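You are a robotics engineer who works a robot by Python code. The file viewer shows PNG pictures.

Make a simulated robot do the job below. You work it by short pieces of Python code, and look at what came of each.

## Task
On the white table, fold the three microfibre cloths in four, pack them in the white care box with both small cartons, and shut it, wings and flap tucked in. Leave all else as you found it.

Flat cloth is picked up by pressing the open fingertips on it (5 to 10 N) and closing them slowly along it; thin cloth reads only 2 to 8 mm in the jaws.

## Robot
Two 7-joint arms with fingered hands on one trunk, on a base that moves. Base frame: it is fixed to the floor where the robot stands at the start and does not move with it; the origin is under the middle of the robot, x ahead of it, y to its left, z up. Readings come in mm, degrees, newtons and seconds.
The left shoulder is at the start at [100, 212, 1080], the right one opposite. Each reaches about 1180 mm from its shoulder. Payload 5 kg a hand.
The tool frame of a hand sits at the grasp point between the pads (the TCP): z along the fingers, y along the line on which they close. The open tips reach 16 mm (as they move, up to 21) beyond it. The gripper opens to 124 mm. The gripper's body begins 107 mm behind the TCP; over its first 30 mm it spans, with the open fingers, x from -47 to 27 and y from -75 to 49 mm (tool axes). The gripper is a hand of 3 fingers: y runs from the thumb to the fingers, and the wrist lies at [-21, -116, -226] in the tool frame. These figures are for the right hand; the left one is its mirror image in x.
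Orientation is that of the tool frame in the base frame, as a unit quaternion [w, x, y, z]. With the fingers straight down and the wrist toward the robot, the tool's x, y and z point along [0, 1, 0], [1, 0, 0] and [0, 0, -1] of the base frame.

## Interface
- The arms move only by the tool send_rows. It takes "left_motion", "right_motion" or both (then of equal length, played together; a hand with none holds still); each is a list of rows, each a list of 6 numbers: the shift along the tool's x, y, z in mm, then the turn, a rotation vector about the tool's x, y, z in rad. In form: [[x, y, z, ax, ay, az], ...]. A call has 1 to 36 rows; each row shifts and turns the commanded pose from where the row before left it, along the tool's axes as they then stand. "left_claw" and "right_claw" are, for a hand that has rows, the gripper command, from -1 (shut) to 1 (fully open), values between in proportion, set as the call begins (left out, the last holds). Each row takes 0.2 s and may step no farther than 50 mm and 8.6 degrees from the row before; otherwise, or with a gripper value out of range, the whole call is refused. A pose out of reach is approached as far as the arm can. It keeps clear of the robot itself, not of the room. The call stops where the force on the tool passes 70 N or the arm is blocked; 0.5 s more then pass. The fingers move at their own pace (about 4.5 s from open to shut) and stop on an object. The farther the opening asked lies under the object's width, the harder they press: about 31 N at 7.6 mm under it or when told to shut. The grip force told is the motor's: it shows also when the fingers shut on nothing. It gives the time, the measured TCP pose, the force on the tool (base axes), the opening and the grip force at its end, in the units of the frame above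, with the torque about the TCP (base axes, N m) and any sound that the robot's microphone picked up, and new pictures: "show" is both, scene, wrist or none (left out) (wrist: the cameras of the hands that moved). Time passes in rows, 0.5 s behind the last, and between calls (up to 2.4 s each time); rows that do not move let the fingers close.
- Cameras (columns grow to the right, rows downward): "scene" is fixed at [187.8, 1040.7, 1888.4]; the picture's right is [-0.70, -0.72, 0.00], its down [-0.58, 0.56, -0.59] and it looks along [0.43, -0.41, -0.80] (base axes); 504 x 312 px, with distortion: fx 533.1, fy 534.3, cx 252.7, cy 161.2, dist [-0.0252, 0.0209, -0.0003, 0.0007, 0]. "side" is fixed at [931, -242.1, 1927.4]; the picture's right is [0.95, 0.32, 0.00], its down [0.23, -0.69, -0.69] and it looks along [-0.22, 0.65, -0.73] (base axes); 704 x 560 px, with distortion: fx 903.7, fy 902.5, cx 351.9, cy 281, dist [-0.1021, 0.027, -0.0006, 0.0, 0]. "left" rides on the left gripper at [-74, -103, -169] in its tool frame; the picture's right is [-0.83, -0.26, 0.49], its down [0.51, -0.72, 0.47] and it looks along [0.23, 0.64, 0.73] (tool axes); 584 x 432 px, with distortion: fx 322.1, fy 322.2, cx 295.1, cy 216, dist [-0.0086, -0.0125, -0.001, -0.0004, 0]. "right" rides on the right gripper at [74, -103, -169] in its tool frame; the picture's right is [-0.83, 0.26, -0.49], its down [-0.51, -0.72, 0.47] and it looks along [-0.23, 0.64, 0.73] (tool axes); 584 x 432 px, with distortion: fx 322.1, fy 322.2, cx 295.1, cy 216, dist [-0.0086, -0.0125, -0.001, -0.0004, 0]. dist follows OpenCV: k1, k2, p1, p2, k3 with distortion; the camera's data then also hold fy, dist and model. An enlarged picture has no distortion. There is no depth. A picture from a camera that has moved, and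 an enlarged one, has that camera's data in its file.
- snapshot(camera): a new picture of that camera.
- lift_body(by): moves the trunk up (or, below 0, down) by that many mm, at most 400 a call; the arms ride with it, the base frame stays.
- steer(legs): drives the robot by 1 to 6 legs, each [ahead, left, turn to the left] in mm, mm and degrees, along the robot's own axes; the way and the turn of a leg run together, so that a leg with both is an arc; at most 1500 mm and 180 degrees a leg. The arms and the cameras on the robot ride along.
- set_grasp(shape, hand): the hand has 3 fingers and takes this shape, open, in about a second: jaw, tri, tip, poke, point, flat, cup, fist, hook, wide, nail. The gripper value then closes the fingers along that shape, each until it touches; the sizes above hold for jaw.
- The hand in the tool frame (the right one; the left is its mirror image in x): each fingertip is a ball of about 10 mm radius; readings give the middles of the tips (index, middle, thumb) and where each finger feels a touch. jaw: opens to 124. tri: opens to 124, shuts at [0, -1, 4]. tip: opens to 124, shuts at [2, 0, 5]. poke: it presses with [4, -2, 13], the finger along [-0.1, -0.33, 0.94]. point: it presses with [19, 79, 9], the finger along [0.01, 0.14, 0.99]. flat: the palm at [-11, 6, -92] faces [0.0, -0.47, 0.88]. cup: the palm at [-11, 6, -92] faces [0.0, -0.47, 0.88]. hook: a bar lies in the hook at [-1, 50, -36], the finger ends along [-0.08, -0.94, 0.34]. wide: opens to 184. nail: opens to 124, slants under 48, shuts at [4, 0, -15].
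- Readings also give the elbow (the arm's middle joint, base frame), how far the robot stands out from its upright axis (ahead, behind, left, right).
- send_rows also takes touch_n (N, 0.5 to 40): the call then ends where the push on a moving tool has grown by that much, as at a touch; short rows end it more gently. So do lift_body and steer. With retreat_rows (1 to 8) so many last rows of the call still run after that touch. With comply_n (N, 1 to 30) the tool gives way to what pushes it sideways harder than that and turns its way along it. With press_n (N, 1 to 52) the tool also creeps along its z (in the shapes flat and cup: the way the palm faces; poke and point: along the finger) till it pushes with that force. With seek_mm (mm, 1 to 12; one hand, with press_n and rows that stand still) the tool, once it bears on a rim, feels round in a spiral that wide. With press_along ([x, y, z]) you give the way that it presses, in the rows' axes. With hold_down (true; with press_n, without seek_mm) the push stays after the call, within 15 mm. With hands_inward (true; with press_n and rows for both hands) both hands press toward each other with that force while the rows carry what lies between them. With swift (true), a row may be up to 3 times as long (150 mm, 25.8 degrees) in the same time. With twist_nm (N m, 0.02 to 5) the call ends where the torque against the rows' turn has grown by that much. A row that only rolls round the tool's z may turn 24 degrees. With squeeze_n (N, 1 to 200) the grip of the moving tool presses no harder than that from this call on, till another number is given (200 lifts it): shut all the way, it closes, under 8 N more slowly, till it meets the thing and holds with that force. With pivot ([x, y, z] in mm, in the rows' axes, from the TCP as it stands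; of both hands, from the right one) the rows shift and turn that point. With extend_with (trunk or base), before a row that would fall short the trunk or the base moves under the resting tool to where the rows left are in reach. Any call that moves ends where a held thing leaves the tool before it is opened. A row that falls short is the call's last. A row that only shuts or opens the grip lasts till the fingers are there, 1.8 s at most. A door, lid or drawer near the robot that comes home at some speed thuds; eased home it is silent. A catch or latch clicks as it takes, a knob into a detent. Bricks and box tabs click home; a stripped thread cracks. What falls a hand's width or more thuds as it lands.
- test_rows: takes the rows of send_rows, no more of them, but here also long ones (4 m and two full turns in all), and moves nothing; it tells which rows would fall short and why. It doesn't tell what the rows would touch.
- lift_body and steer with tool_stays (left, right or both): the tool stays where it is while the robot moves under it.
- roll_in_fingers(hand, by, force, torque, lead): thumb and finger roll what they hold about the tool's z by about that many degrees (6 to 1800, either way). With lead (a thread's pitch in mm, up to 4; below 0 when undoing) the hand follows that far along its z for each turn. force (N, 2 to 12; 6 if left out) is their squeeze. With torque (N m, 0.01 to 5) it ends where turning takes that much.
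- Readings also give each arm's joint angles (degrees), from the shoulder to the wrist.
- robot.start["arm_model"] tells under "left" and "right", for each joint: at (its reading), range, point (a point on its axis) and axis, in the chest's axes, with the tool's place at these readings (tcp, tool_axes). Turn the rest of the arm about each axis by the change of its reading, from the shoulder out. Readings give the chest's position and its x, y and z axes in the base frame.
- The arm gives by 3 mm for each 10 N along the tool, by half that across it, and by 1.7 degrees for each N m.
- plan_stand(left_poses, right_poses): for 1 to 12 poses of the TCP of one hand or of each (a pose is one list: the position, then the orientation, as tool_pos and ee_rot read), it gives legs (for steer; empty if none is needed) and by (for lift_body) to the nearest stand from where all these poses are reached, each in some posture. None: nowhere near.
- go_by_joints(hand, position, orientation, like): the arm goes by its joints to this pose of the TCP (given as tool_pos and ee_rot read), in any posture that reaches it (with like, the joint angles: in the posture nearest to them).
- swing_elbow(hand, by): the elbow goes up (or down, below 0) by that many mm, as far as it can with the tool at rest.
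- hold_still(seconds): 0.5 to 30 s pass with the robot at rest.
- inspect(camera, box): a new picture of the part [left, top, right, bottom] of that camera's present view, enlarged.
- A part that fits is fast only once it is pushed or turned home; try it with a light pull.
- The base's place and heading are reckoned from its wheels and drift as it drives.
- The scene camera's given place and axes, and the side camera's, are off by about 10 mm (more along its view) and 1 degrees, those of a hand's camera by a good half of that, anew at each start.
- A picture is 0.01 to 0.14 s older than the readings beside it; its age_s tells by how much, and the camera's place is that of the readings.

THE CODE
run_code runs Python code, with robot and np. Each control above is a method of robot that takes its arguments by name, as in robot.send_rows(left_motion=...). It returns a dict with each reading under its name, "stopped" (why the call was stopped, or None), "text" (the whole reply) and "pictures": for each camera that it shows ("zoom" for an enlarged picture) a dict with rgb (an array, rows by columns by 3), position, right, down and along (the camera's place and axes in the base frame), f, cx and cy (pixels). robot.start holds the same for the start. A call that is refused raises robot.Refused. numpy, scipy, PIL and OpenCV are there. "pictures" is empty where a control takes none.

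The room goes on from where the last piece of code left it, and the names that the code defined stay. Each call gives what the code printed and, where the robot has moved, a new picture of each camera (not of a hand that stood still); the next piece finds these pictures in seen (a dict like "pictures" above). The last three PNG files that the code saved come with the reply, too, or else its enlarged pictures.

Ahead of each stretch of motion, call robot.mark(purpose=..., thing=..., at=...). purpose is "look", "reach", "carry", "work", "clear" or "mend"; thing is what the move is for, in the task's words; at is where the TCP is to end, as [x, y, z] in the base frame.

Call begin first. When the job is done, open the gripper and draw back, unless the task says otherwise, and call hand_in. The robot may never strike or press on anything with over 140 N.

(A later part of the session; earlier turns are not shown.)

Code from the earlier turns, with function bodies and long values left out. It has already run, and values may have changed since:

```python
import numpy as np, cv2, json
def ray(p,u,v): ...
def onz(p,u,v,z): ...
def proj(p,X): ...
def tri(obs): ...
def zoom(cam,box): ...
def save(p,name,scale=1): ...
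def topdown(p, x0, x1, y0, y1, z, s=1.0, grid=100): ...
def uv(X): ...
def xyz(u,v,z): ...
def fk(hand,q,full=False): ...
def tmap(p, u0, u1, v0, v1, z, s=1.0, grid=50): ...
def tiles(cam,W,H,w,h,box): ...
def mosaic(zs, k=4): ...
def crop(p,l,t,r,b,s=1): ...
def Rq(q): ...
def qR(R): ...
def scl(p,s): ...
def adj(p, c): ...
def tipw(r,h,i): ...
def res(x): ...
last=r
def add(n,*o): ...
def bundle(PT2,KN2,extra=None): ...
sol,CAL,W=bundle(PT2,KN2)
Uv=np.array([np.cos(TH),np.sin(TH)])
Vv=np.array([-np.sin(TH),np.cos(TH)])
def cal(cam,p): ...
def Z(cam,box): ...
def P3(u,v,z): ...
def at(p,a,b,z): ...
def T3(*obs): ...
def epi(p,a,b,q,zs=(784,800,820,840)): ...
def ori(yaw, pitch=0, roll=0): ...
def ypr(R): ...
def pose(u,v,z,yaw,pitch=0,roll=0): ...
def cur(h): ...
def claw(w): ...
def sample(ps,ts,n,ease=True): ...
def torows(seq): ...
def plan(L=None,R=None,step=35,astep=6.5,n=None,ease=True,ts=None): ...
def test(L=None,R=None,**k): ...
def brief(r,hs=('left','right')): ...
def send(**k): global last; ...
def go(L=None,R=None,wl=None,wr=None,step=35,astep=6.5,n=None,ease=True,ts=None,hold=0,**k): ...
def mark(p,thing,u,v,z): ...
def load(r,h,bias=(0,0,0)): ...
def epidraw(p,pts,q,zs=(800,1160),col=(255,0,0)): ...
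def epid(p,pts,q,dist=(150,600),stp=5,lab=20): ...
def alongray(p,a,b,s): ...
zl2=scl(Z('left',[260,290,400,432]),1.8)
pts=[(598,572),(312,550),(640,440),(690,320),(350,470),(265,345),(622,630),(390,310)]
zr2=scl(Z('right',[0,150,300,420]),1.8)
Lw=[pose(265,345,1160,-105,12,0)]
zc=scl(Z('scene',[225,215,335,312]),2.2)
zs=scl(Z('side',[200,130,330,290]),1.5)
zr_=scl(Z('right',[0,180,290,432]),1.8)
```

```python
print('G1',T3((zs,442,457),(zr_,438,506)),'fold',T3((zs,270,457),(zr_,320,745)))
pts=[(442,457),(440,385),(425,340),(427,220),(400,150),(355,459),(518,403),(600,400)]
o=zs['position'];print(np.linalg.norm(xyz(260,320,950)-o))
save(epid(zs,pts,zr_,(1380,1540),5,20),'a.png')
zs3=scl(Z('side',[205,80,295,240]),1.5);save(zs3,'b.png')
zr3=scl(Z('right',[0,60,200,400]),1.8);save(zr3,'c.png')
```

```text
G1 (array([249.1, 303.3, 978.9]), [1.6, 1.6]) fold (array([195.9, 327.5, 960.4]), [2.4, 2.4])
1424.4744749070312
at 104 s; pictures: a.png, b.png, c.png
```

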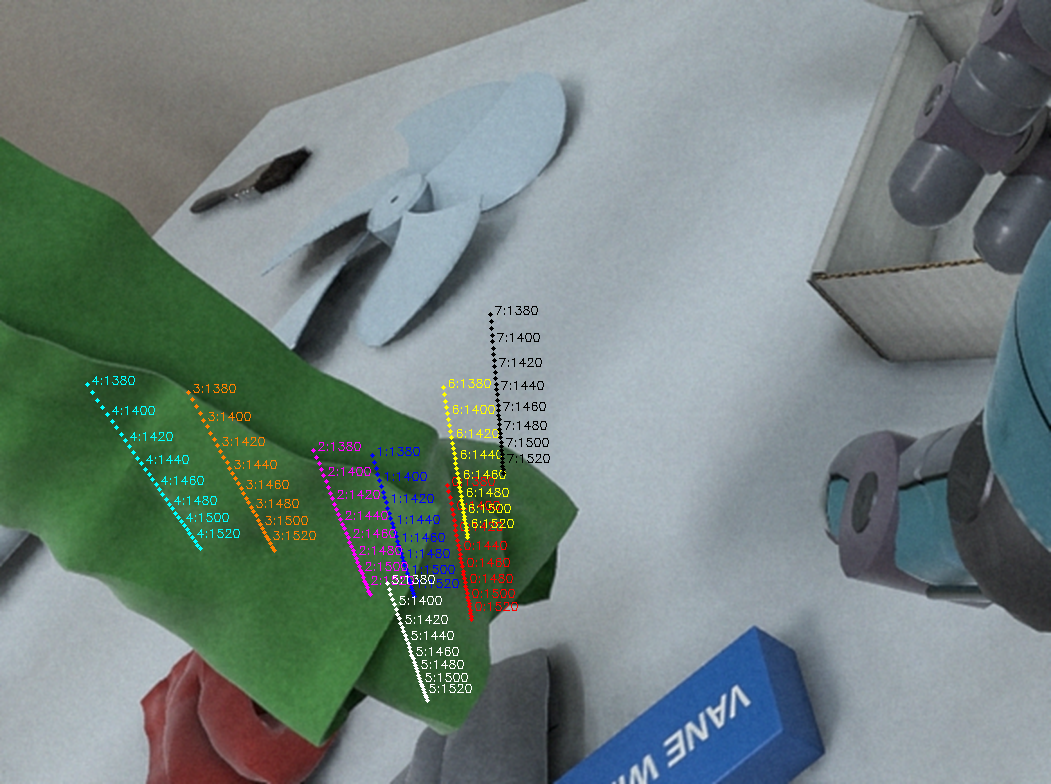

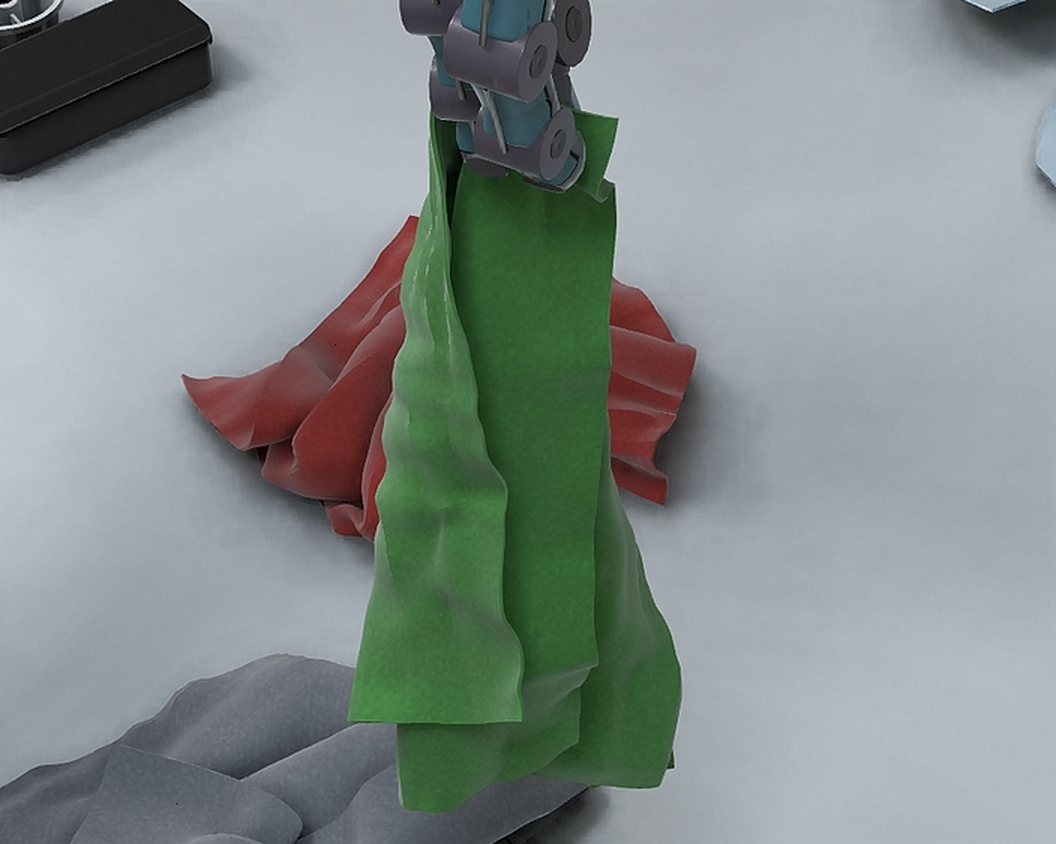

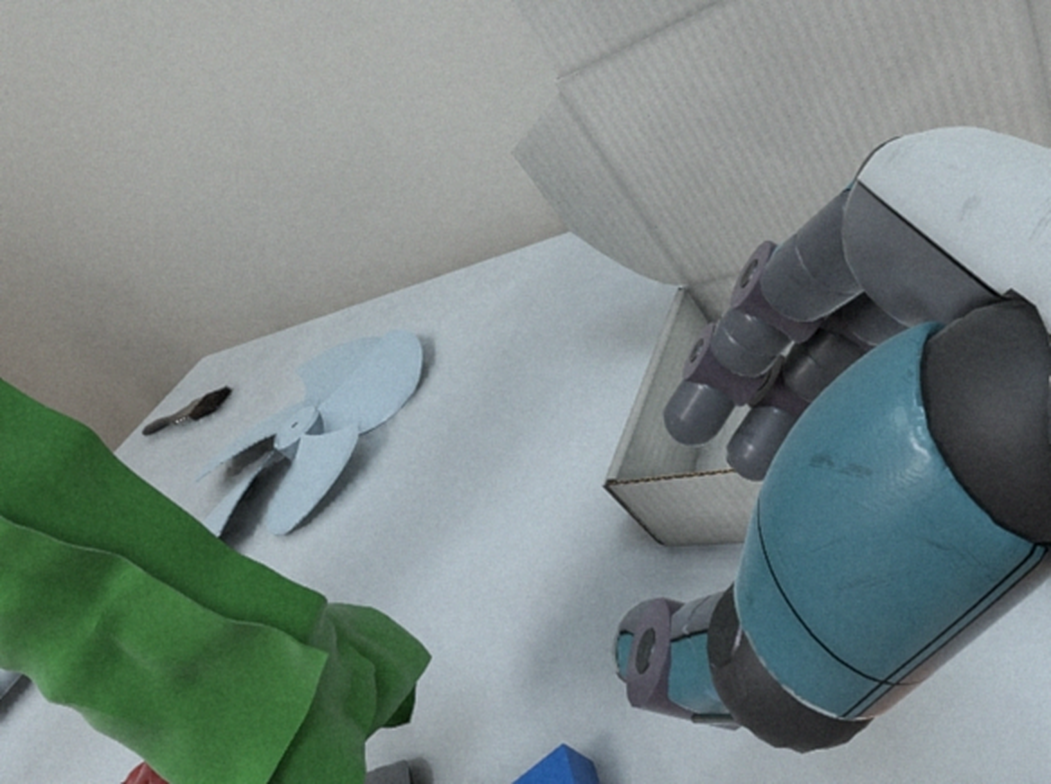

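```python
zr_a=zr_;zs_a=zs
mark('reach','green microfibre cloth',234,310,1003)
Rw=[pose(281,272,1014,52,0,78)]
t=test(R=Rw)
r=go(R=Rw,wr=38,step=28)
zr_=scl(Z('right',[130,150,370,390]),1.8);save(zr_,'a.png')
zs=scl(Z('side',[200,160,330,290]),1.5);save(zs,'b.png')
zc=scl(Z('scene',[235,205,335,300]),2.2);save(zc,'c.png')
```

```text
11 rows: every row is in reach
right fingertips at the last pose, as now bent (base frame): [[494.0, 692.0, 1022.0], [499.0, 691.0, 998.0], [480.0, 624.0, 1013.0]]
t 106.4 stopped None
right uvz [ 281.8  272.6 1014.5] ypr [51.7  0.  78.2] F [0.5, 0.1, 1.3] w 37.1 g 0.1 elb [ 165. -331.  951.] q [80, 33, -55, 99, 121, -47, 22]
  > right joints allow a turn about the tool's z of: [170.0, -130.0]
at 107 s; pictures: scene, right, side, a.png, b.png, c.png
```

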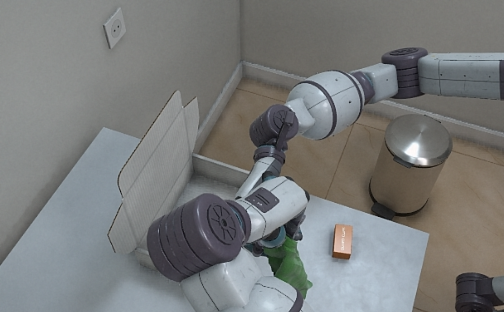

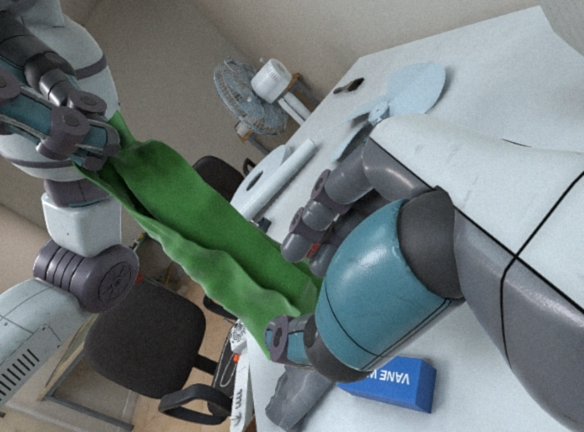

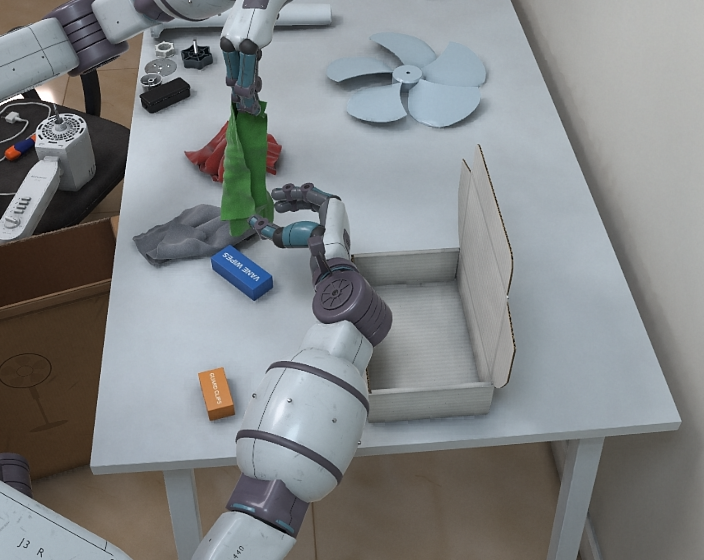

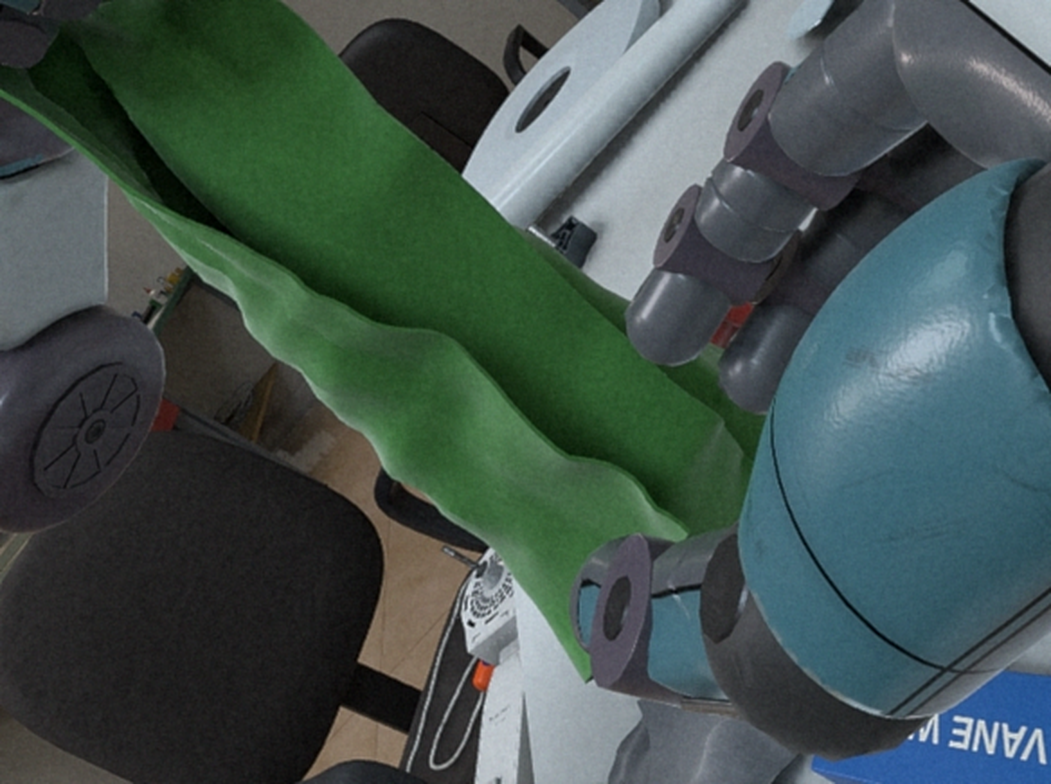

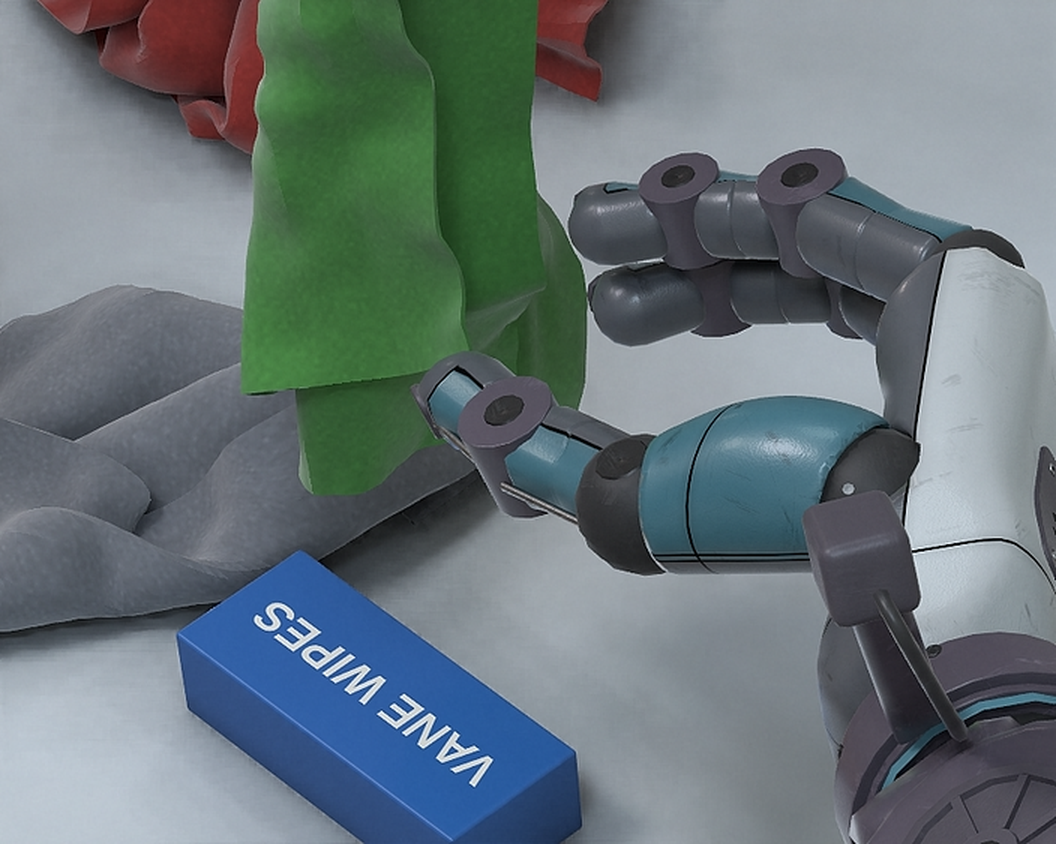

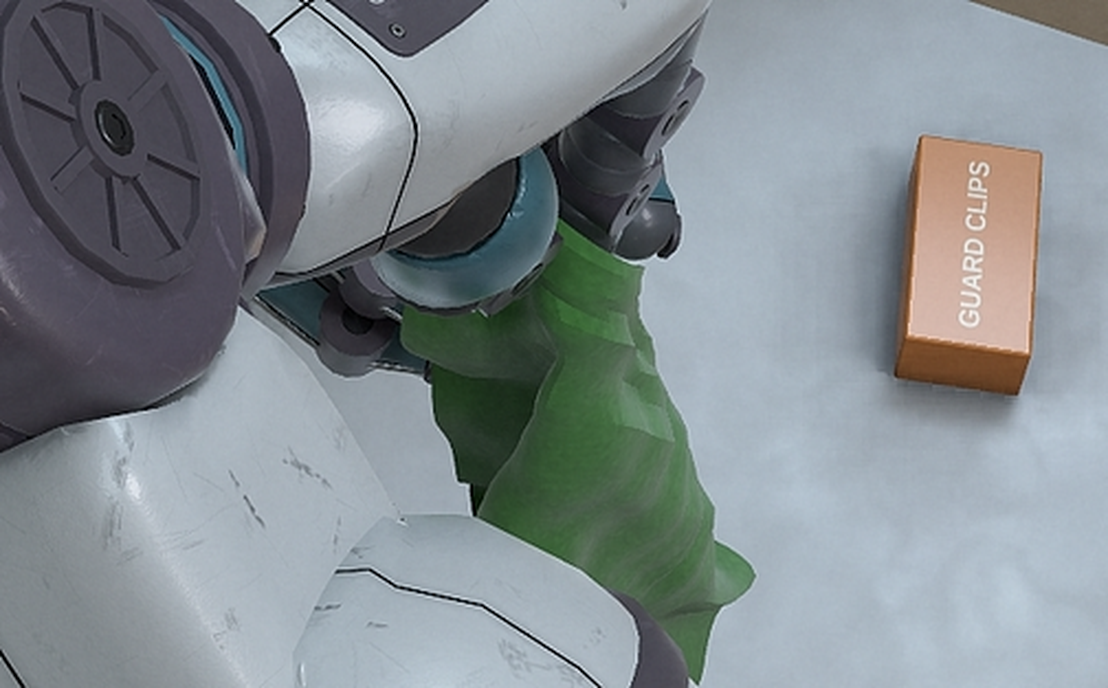

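```python
for n,a,b in [('G1',(688,535),(470,368)),('bump2',(617,466),(462,280)),('notch',(570,457),(440,238)),('bump',(445,334),(433,75)),('fold',(588,683),(242,393)),('g3edge',(718,412),(543,287))]:
    print(n,T3((zr_,*a),(zs,*b)))
print('RR',T3((zr_,688,535),(zr_a,438,506)))
print(proj(zs,[tipw(last,'right',i) for i in range(3)]))
```

```text
G1 (array([262.2, 280.6, 995.8]), [0.9, 0.9])
bump2 (array([ 261.6,  293.1, 1012.1]), [0.9, 0.9])
notch (array([ 256.7,  297.4, 1020.5]), [1.9, 1.9])
bump (array([ 257.4,  316.6, 1053.2]), [2.1, 2.1])
fold (array([207.2, 302.9, 971.9]), [0.6, 0.6])
g3edge (array([279.1, 312. , 991.2]), [1.3, 1.3])
RR (array([249.6, 309.6, 975.5]), [0.9, 0.9])
[[598.2 224. ]
 [620.9 309.7]
 [451.4 401.2]]
at 107 s; pictures: none, as the robot has not moved
```

```python
ims=[]
for i in range(4):
    z=Z('side',[205,170,295,242]);ims.append(z['rgb'][:,100:550])
    if i<3: robot.hold_still(seconds=0.5)
save(np.hstack(ims),'a.png')
zr_=scl(Z('right',[200,230,360,380]),1.8);save(zr_,'b.png')
zs=scl(Z('side',[205,170,295,242]),1.5);save(zs,'c.png')
```

```text
at 109 s; pictures: scene, side, a.png, b.png, c.png
```

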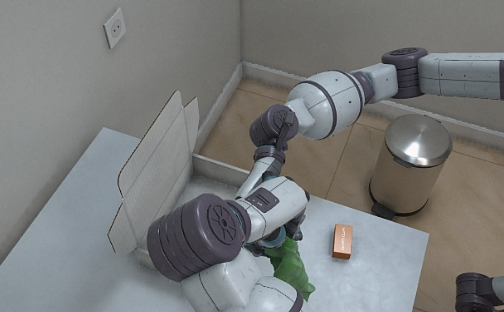

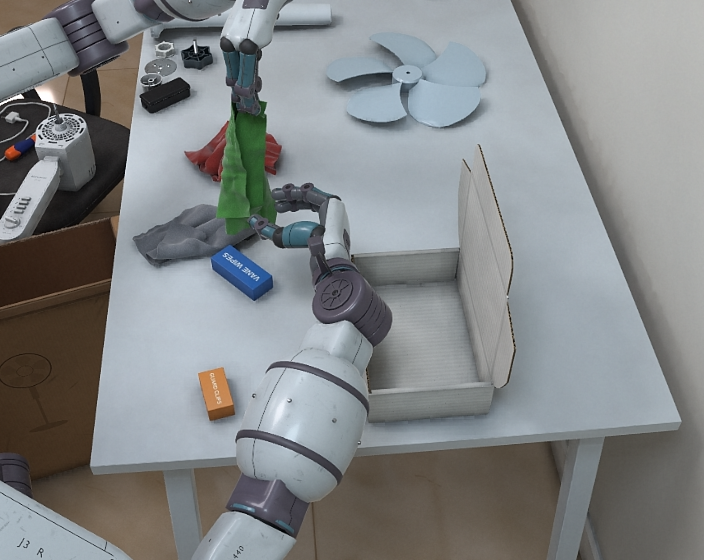

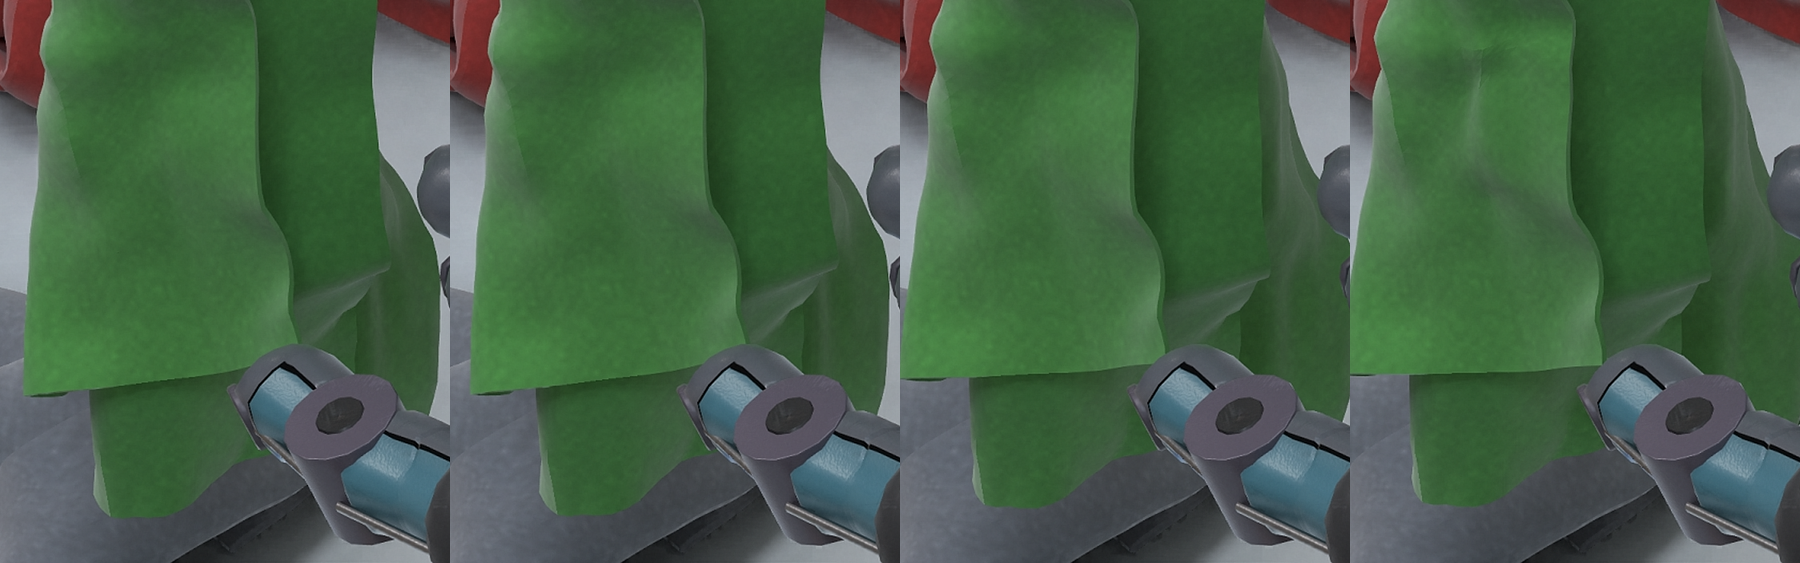

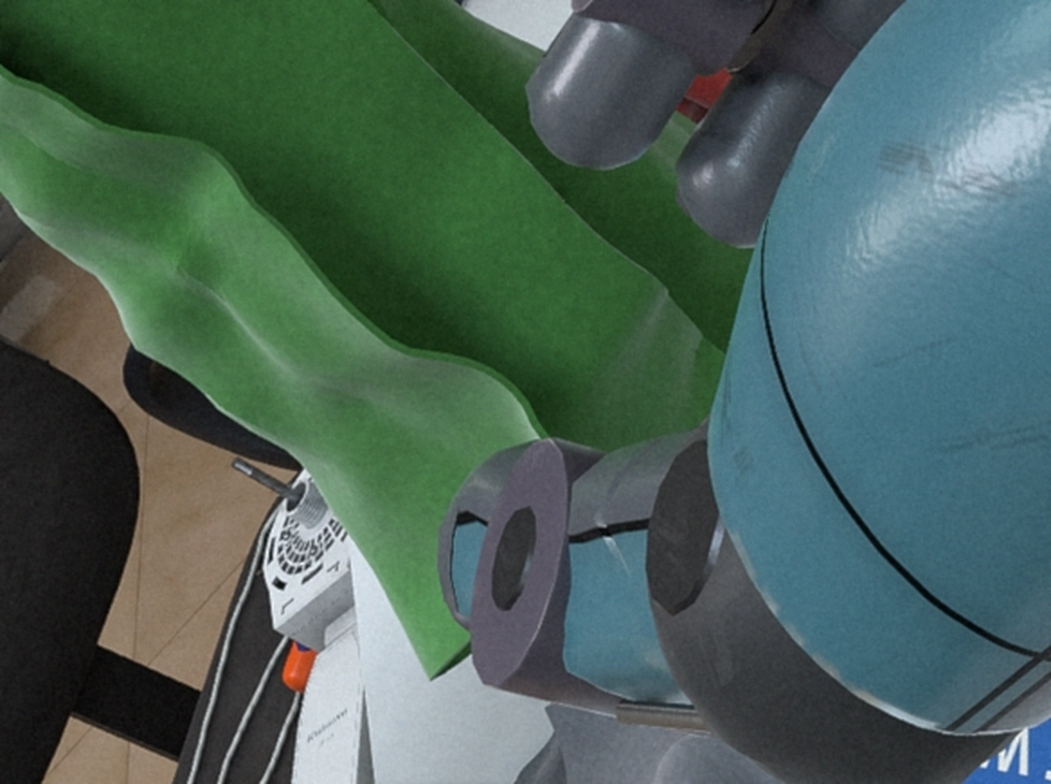

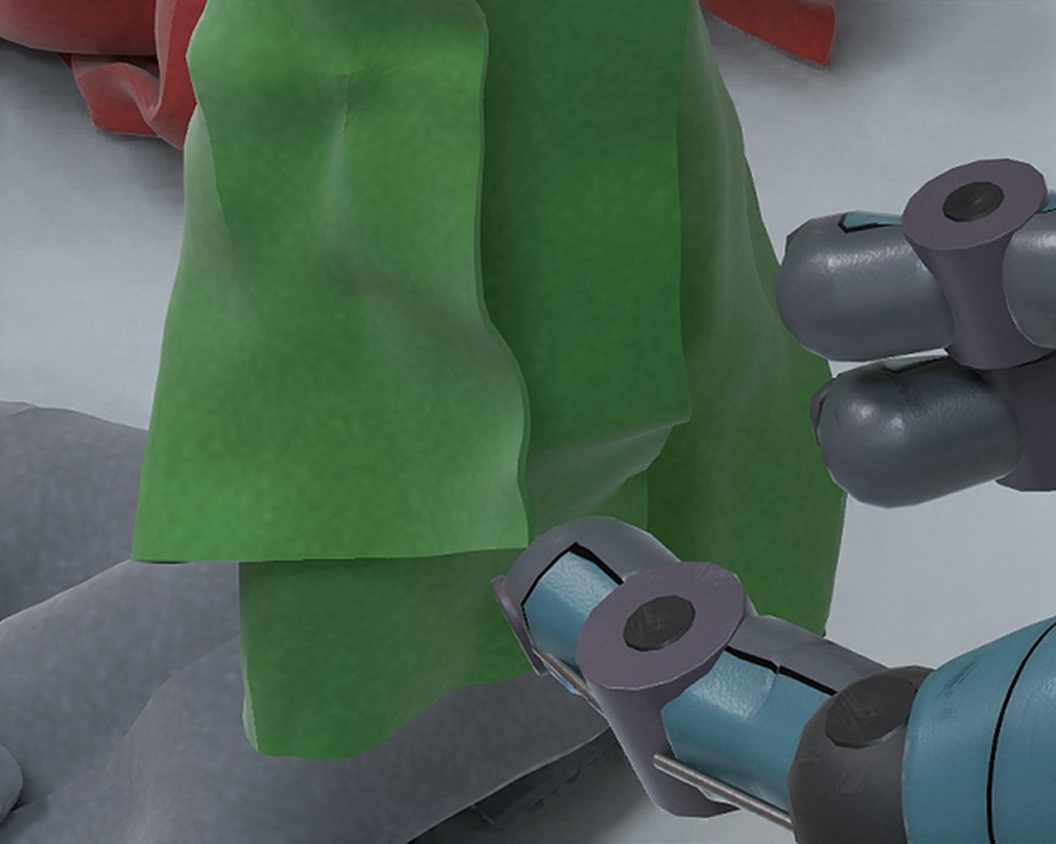

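```python
for n,a,b in [('notch',(400,345),(485,305)),('bump2',(490,370),(522,380)),('bump',(215,150),(487,20)),('fold',(432,679),(133,559)),('g3edge',(667,290),(690,417))]:
    print(n,T3((zr_,*a),(zs,*b)))
# how the right camera stands against the side camera now: use the blue carton's corners
zb=scl(Z('right',[350,340,450,420]),1.8)
print(proj(zb,[W['b3'],W['b4'],W['b1'],W['b2']]))
save(zb,'a.png')
```

```text
notch (array([ 249.3,  299.3, 1020.5]), [1.8, 1.8])
bump2 (array([ 253.1,  298.9, 1007.9]), [1.7, 1.7])
bump (array([ 251.7,  317.3, 1052.5]), [2.3, 2.3])
fold (array([199.9, 309.7, 971.6]), [0.9, 0.9])
g3edge (array([273.3, 311.5, 987.9]), [2.2, 2.2])
[[692.5 567.1]
 [749.3 132. ]
 [ 24.7  59.5]
 [-63.5 396.5]]
at 109 s; pictures: a.png
```

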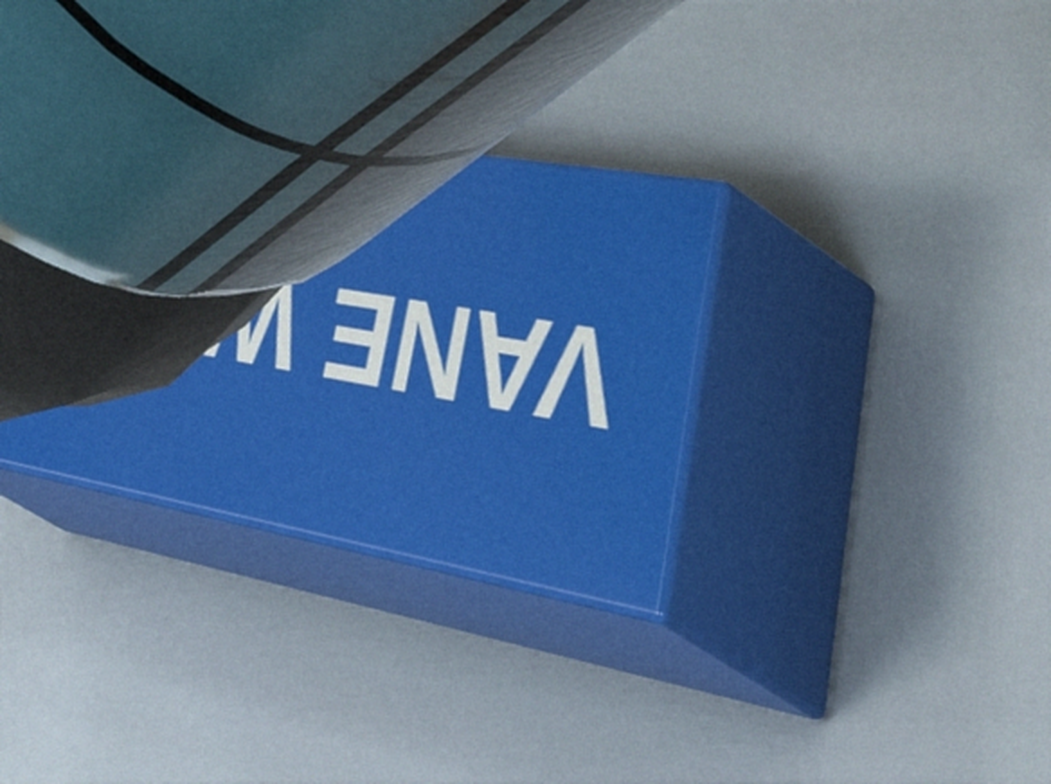

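```python
zr_b=zr_
r=go(R=[pose(261,289,1009,50,0,78)],wr=24,step=14)
zr_=scl(Z('right',[200,210,370,380]),1.8);save(zr_,'a.png')
zs=scl(Z('side',[205,170,295,242]),1.5);save(zs,'b.png')
print(proj(zs,[tipw(last,'right',i) for i in range(3)]))
```

```text
t 110.2 stopped None
right uvz [ 260.8  288.5 1008.3] ypr [50.3 -0.2 77.8] F [0.4, 0.1, 1.3] w 22.6 g 0.1 elb [ 163. -332.  949.] q [79, 33, -57, 103, 117, -42, 26]
  > right joints allow a turn about the tool's z of: [180.0, -170.0]
[[621.7 299.8]
 [680.3 440.1]
 [473.2 512.3]]
at 110 s; pictures: scene, right, side, a.png, b.png
```

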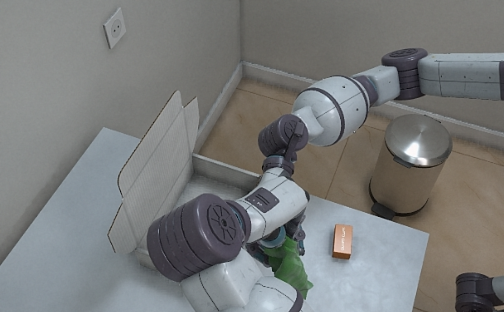

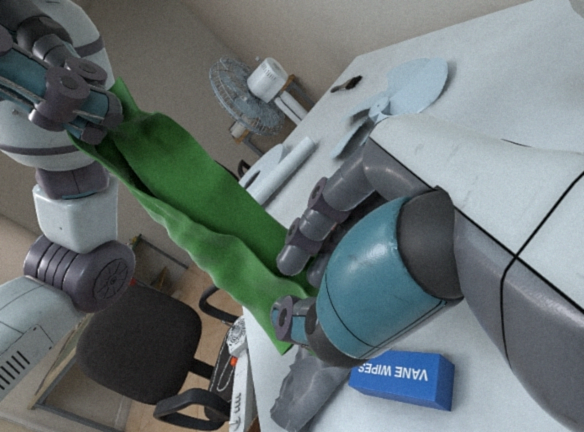

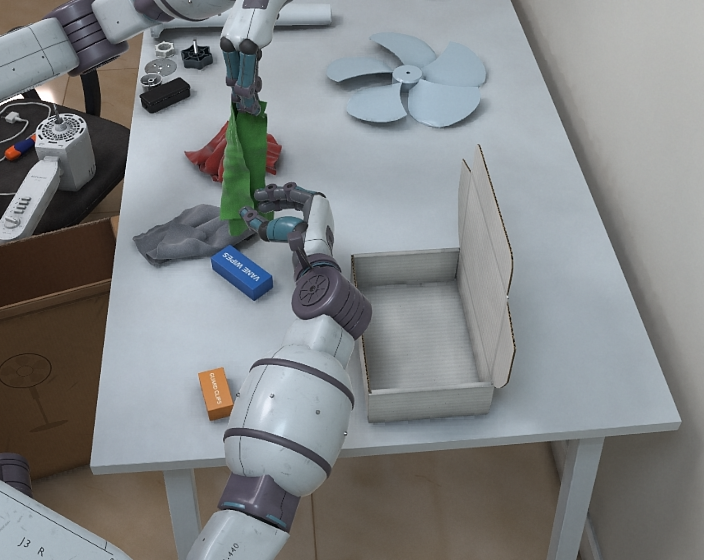

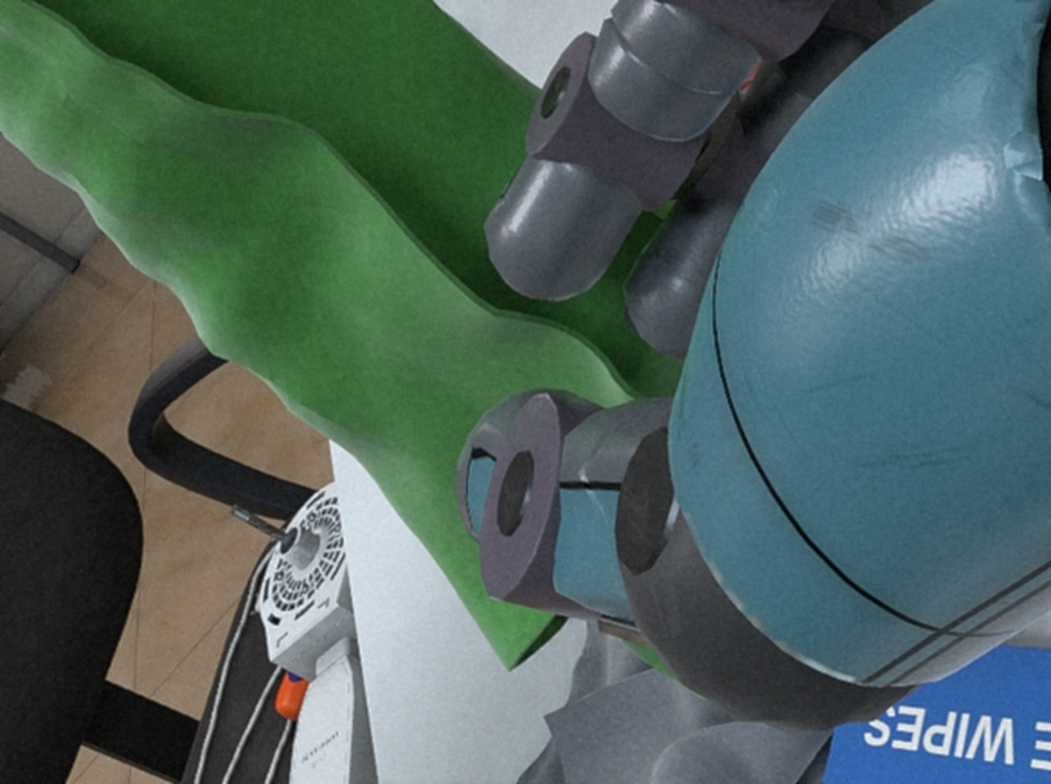

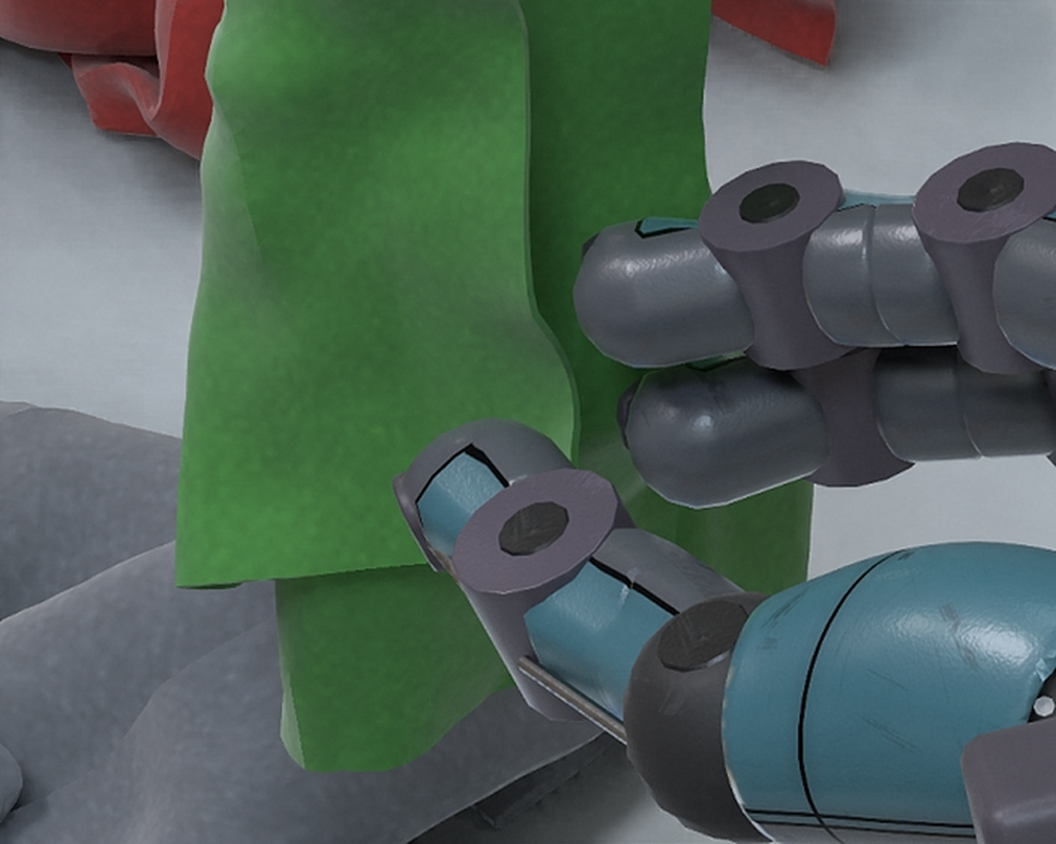

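```python
def shifted(p,d):
    q=dict(p);q['position']=p['position']+np.r_[d[0]*Uv+d[1]*Vv,d[2]];return q
for sh in ([0,0,0],[3,1,1]):
    q=shifted(zr_,sh);print(sh)
    for n,a,b in [('index',(548,243),(638,296)),('notch',(490,308),(532,305)),('bump2',(570,335),(570,385)),('bump',(315,135),(525,15)),('fold',(512,668),(176,585))]:
        X,e=tri([(q,*a),(zs,*b)]);P,Rm=cur('right');print(n,uv(X),e,'tool',Rm.T@(X-P-np.r_[sh[0]*Uv+sh[1]*Vv,sh[2]]))
print(last['right_fingertips'])
```

```text
[0, 0, 0]
index [ 267.9  298.9 1020.8] [2.5, 2.5] tool [12.5 12.5 -1.6]
notch [ 255.   298.9 1020.6] [1.9, 1.9] tool [14.4  4.2  8.2]
bump2 [ 259.3  294.6 1010.6] [1.6, 1.6] tool [3.3 3.7 4.5]
bump [ 255.5  322.4 1048.7] [2.9, 2.9] tool [45.  22.5 16.5]
fold [205.7 303.7 972. ] [0.9, 0.9] tool [-24.5 -23.4  58.6]
[3, 1, 1]
index [ 269.1  301.6 1019.8] [0.9, 0.9] tool [11.1 12.7  1.3]
notch [ 255.9  302.3 1019.1] [0.4, 0.4] tool [12.6  4.8 11.8]
bump2 [ 260.1  298.9 1008.3] [0.1, 0.1] tool [0.9 4.9 8.9]
bump [ 256.8  323.7 1048.8] [1.3, 1.3] tool [44.4 21.7 18.2]
fold [205.4 309.4 968. ] [0.2, 0.2] tool [-28.2 -21.9  65.1]
[[8.9, 17.9, 4.4], [-15.1, 20.5, 3.9], [0.5, -18.3, 2.0]]
at 110 s; pictures: none, as the robot has not moved
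```

```python
P,Rm=cur('right')
r=go(R=[(P+Rm@np.array([0,5,9]),Rm),(P+Rm@np.array([0,3,27]),Rm)],step=10)
zr_=scl(Z('right',[200,210,370,380]),1.6);save(zr_,'a.png')
r=send(right_motion=[[0.]*6]*4,right_claw=-1)
print(r['right_fingertips'])
zr_=scl(Z('right',[200,210,370,380]),1.6);save(zr_,'b.png')
zs=scl(Z('side',[200,170,290,242]),1.5);save(zs,'c.png')
```

```text
t 111.6 stopped None
right uvz [ 242.8  307.8 1002.7] ypr [50.3 -0.2 77.8] F [0.8, 0.4, 1.0] w 25.5 g 0.1 elb [ 164. -321.  944.] q [79, 32, -58, 104, 114, -40, 28]
  > right joints allow a turn about the tool's z of: [180.0, -170.0]
t 114.3 stopped None
right uvz [ 242.7  307.8 1002.7] ypr [50.3 -0.2 77.8] F [0.7, 0.3, 0.9] w 0.0 g 31.2 elb [ 164. -321.  944.] q [79, 32, -58, 104, 114, -40, 28]
  > left_mean force: [0.12, -0.64, -0.34]
  > right_mean force: [0.7, 0.3, 1.0]
  > right joints allow a turn about the tool's z of: [180.0, -170.0]
[[8.0, 2.4, 5.7], [-18.0, 0.4, 3.7], [-2.6, -8.9, 4.3]]
at 114 s; pictures: scene, right, side, a.png, b.png, c.png
```

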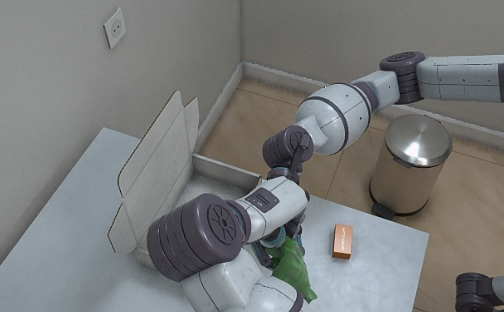

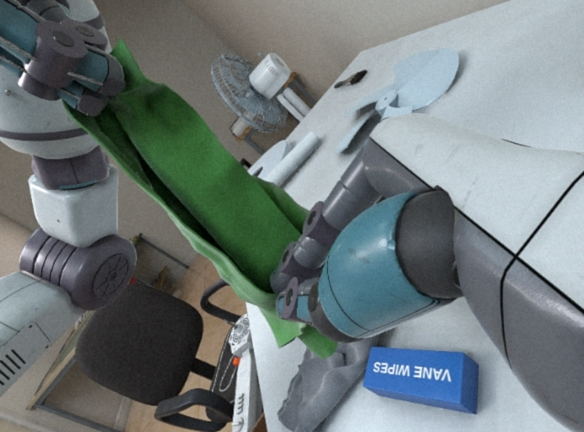

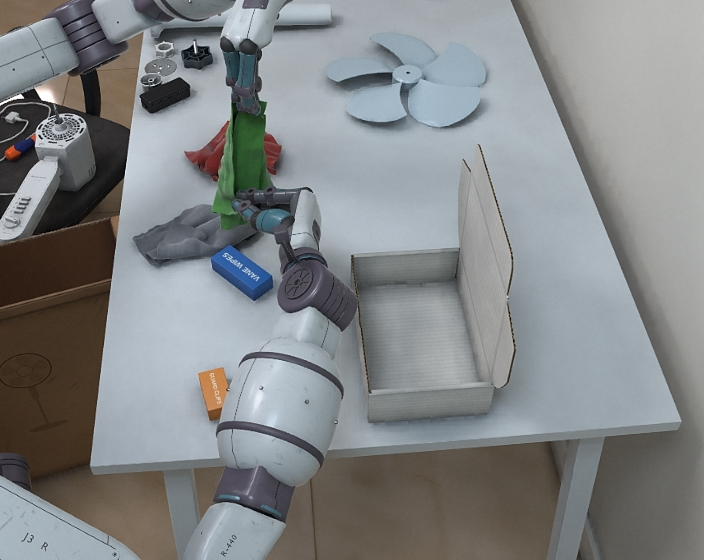

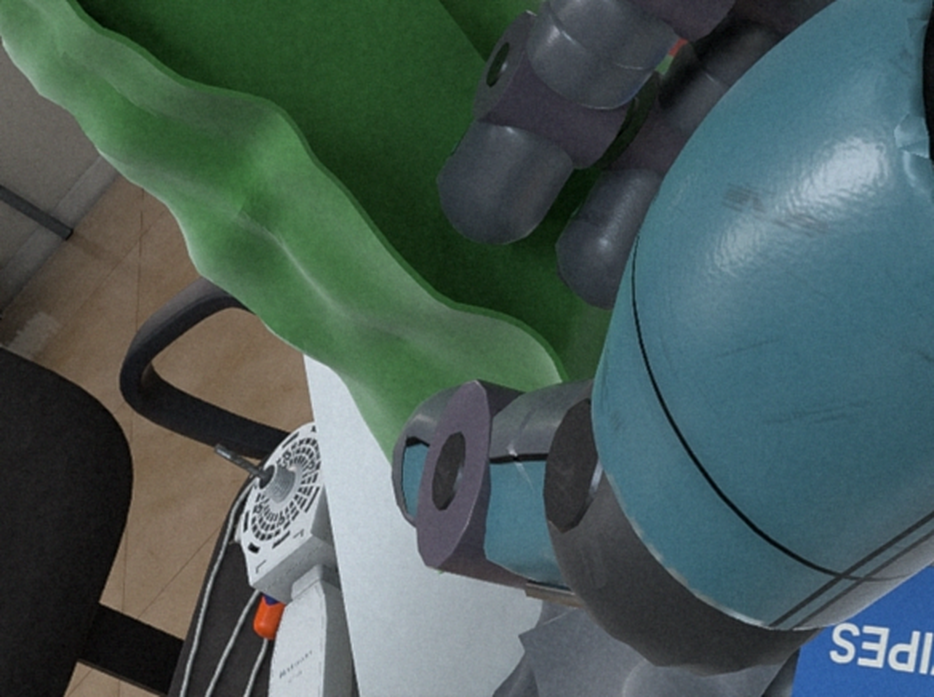

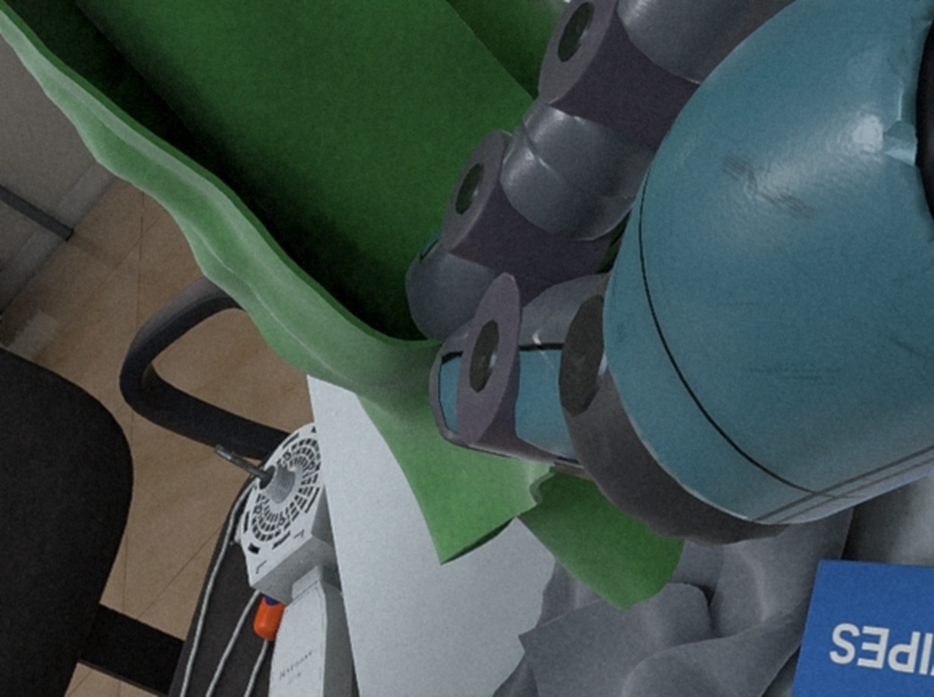

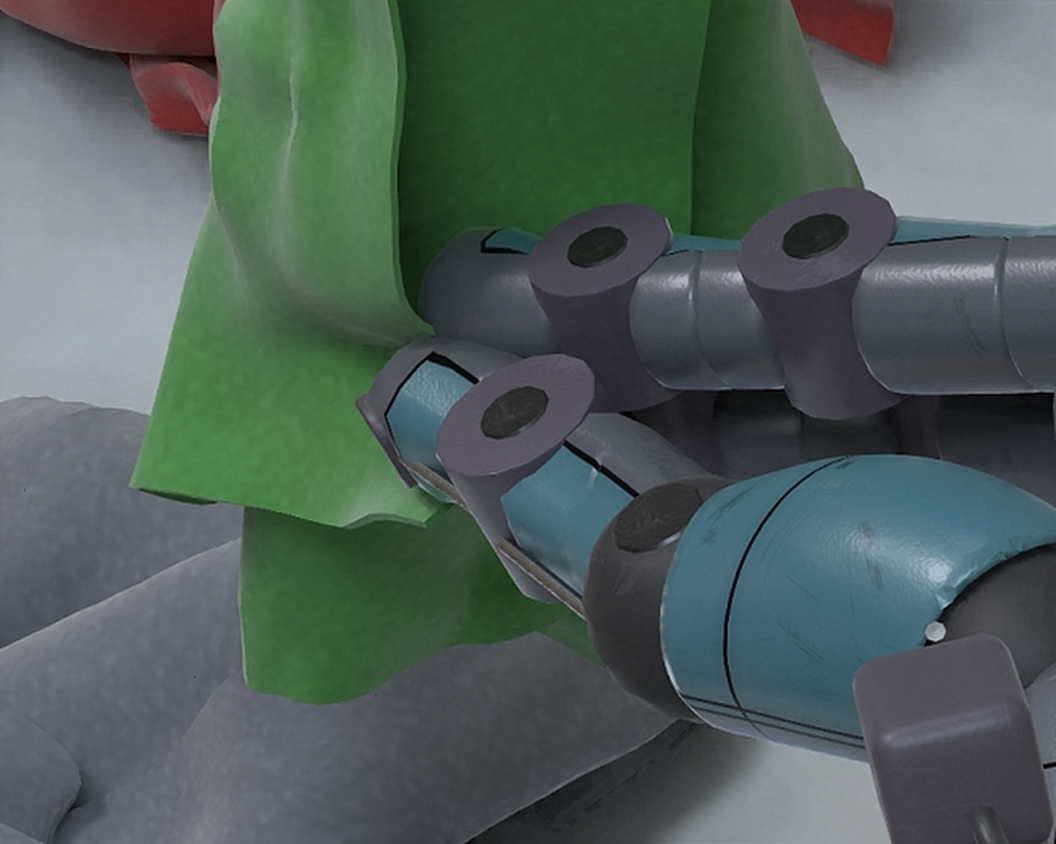

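```python
mark('work','green microfibre cloth',300,170,1090)
r=go(L=[pose(268,345,1150,-85,9,0)],R=[pose(268,268,1015,42,0,66)],step=14,astep=4)
print(r['right_fingertips'])
zr_=scl(Z('right',[200,210,370,380]),1.6);save(zr_,'b.png')
zs=scl(Z('side',[200,160,310,250]),1.5);save(zs,'c.png')
```

```text
t 116.3 stopped None
left uvz [ 267.6  345.4 1149.5] ypr [-85.2   9.    0.3] F [0.0, -0.8, 0.1] w 0.0 g 31.3 elb [ -58.  660. 1113.] q [98, 51, -40, 102, 117, -92, -42]
right uvz [ 268.2  267.8 1014.7] ypr [42.   0.2 66. ] F [0.9, 0.2, 1.2] w 0.0 g 31.6 elb [ 175. -380. 1012.] q [88, 40, -64, 111, 99, -35, 43]
  > left joints allow a turn about the tool's z of: [130.0, -220.0]
  > right joints allow a turn about the tool's z of: [170.0, -190.0]
[[8.0, 2.4, 5.7], [-17.9, 0.3, 3.9], [-2.6, -8.9, 4.3]]
at 118 s; pictures: scene, right, left, side, b.png, c.png
```

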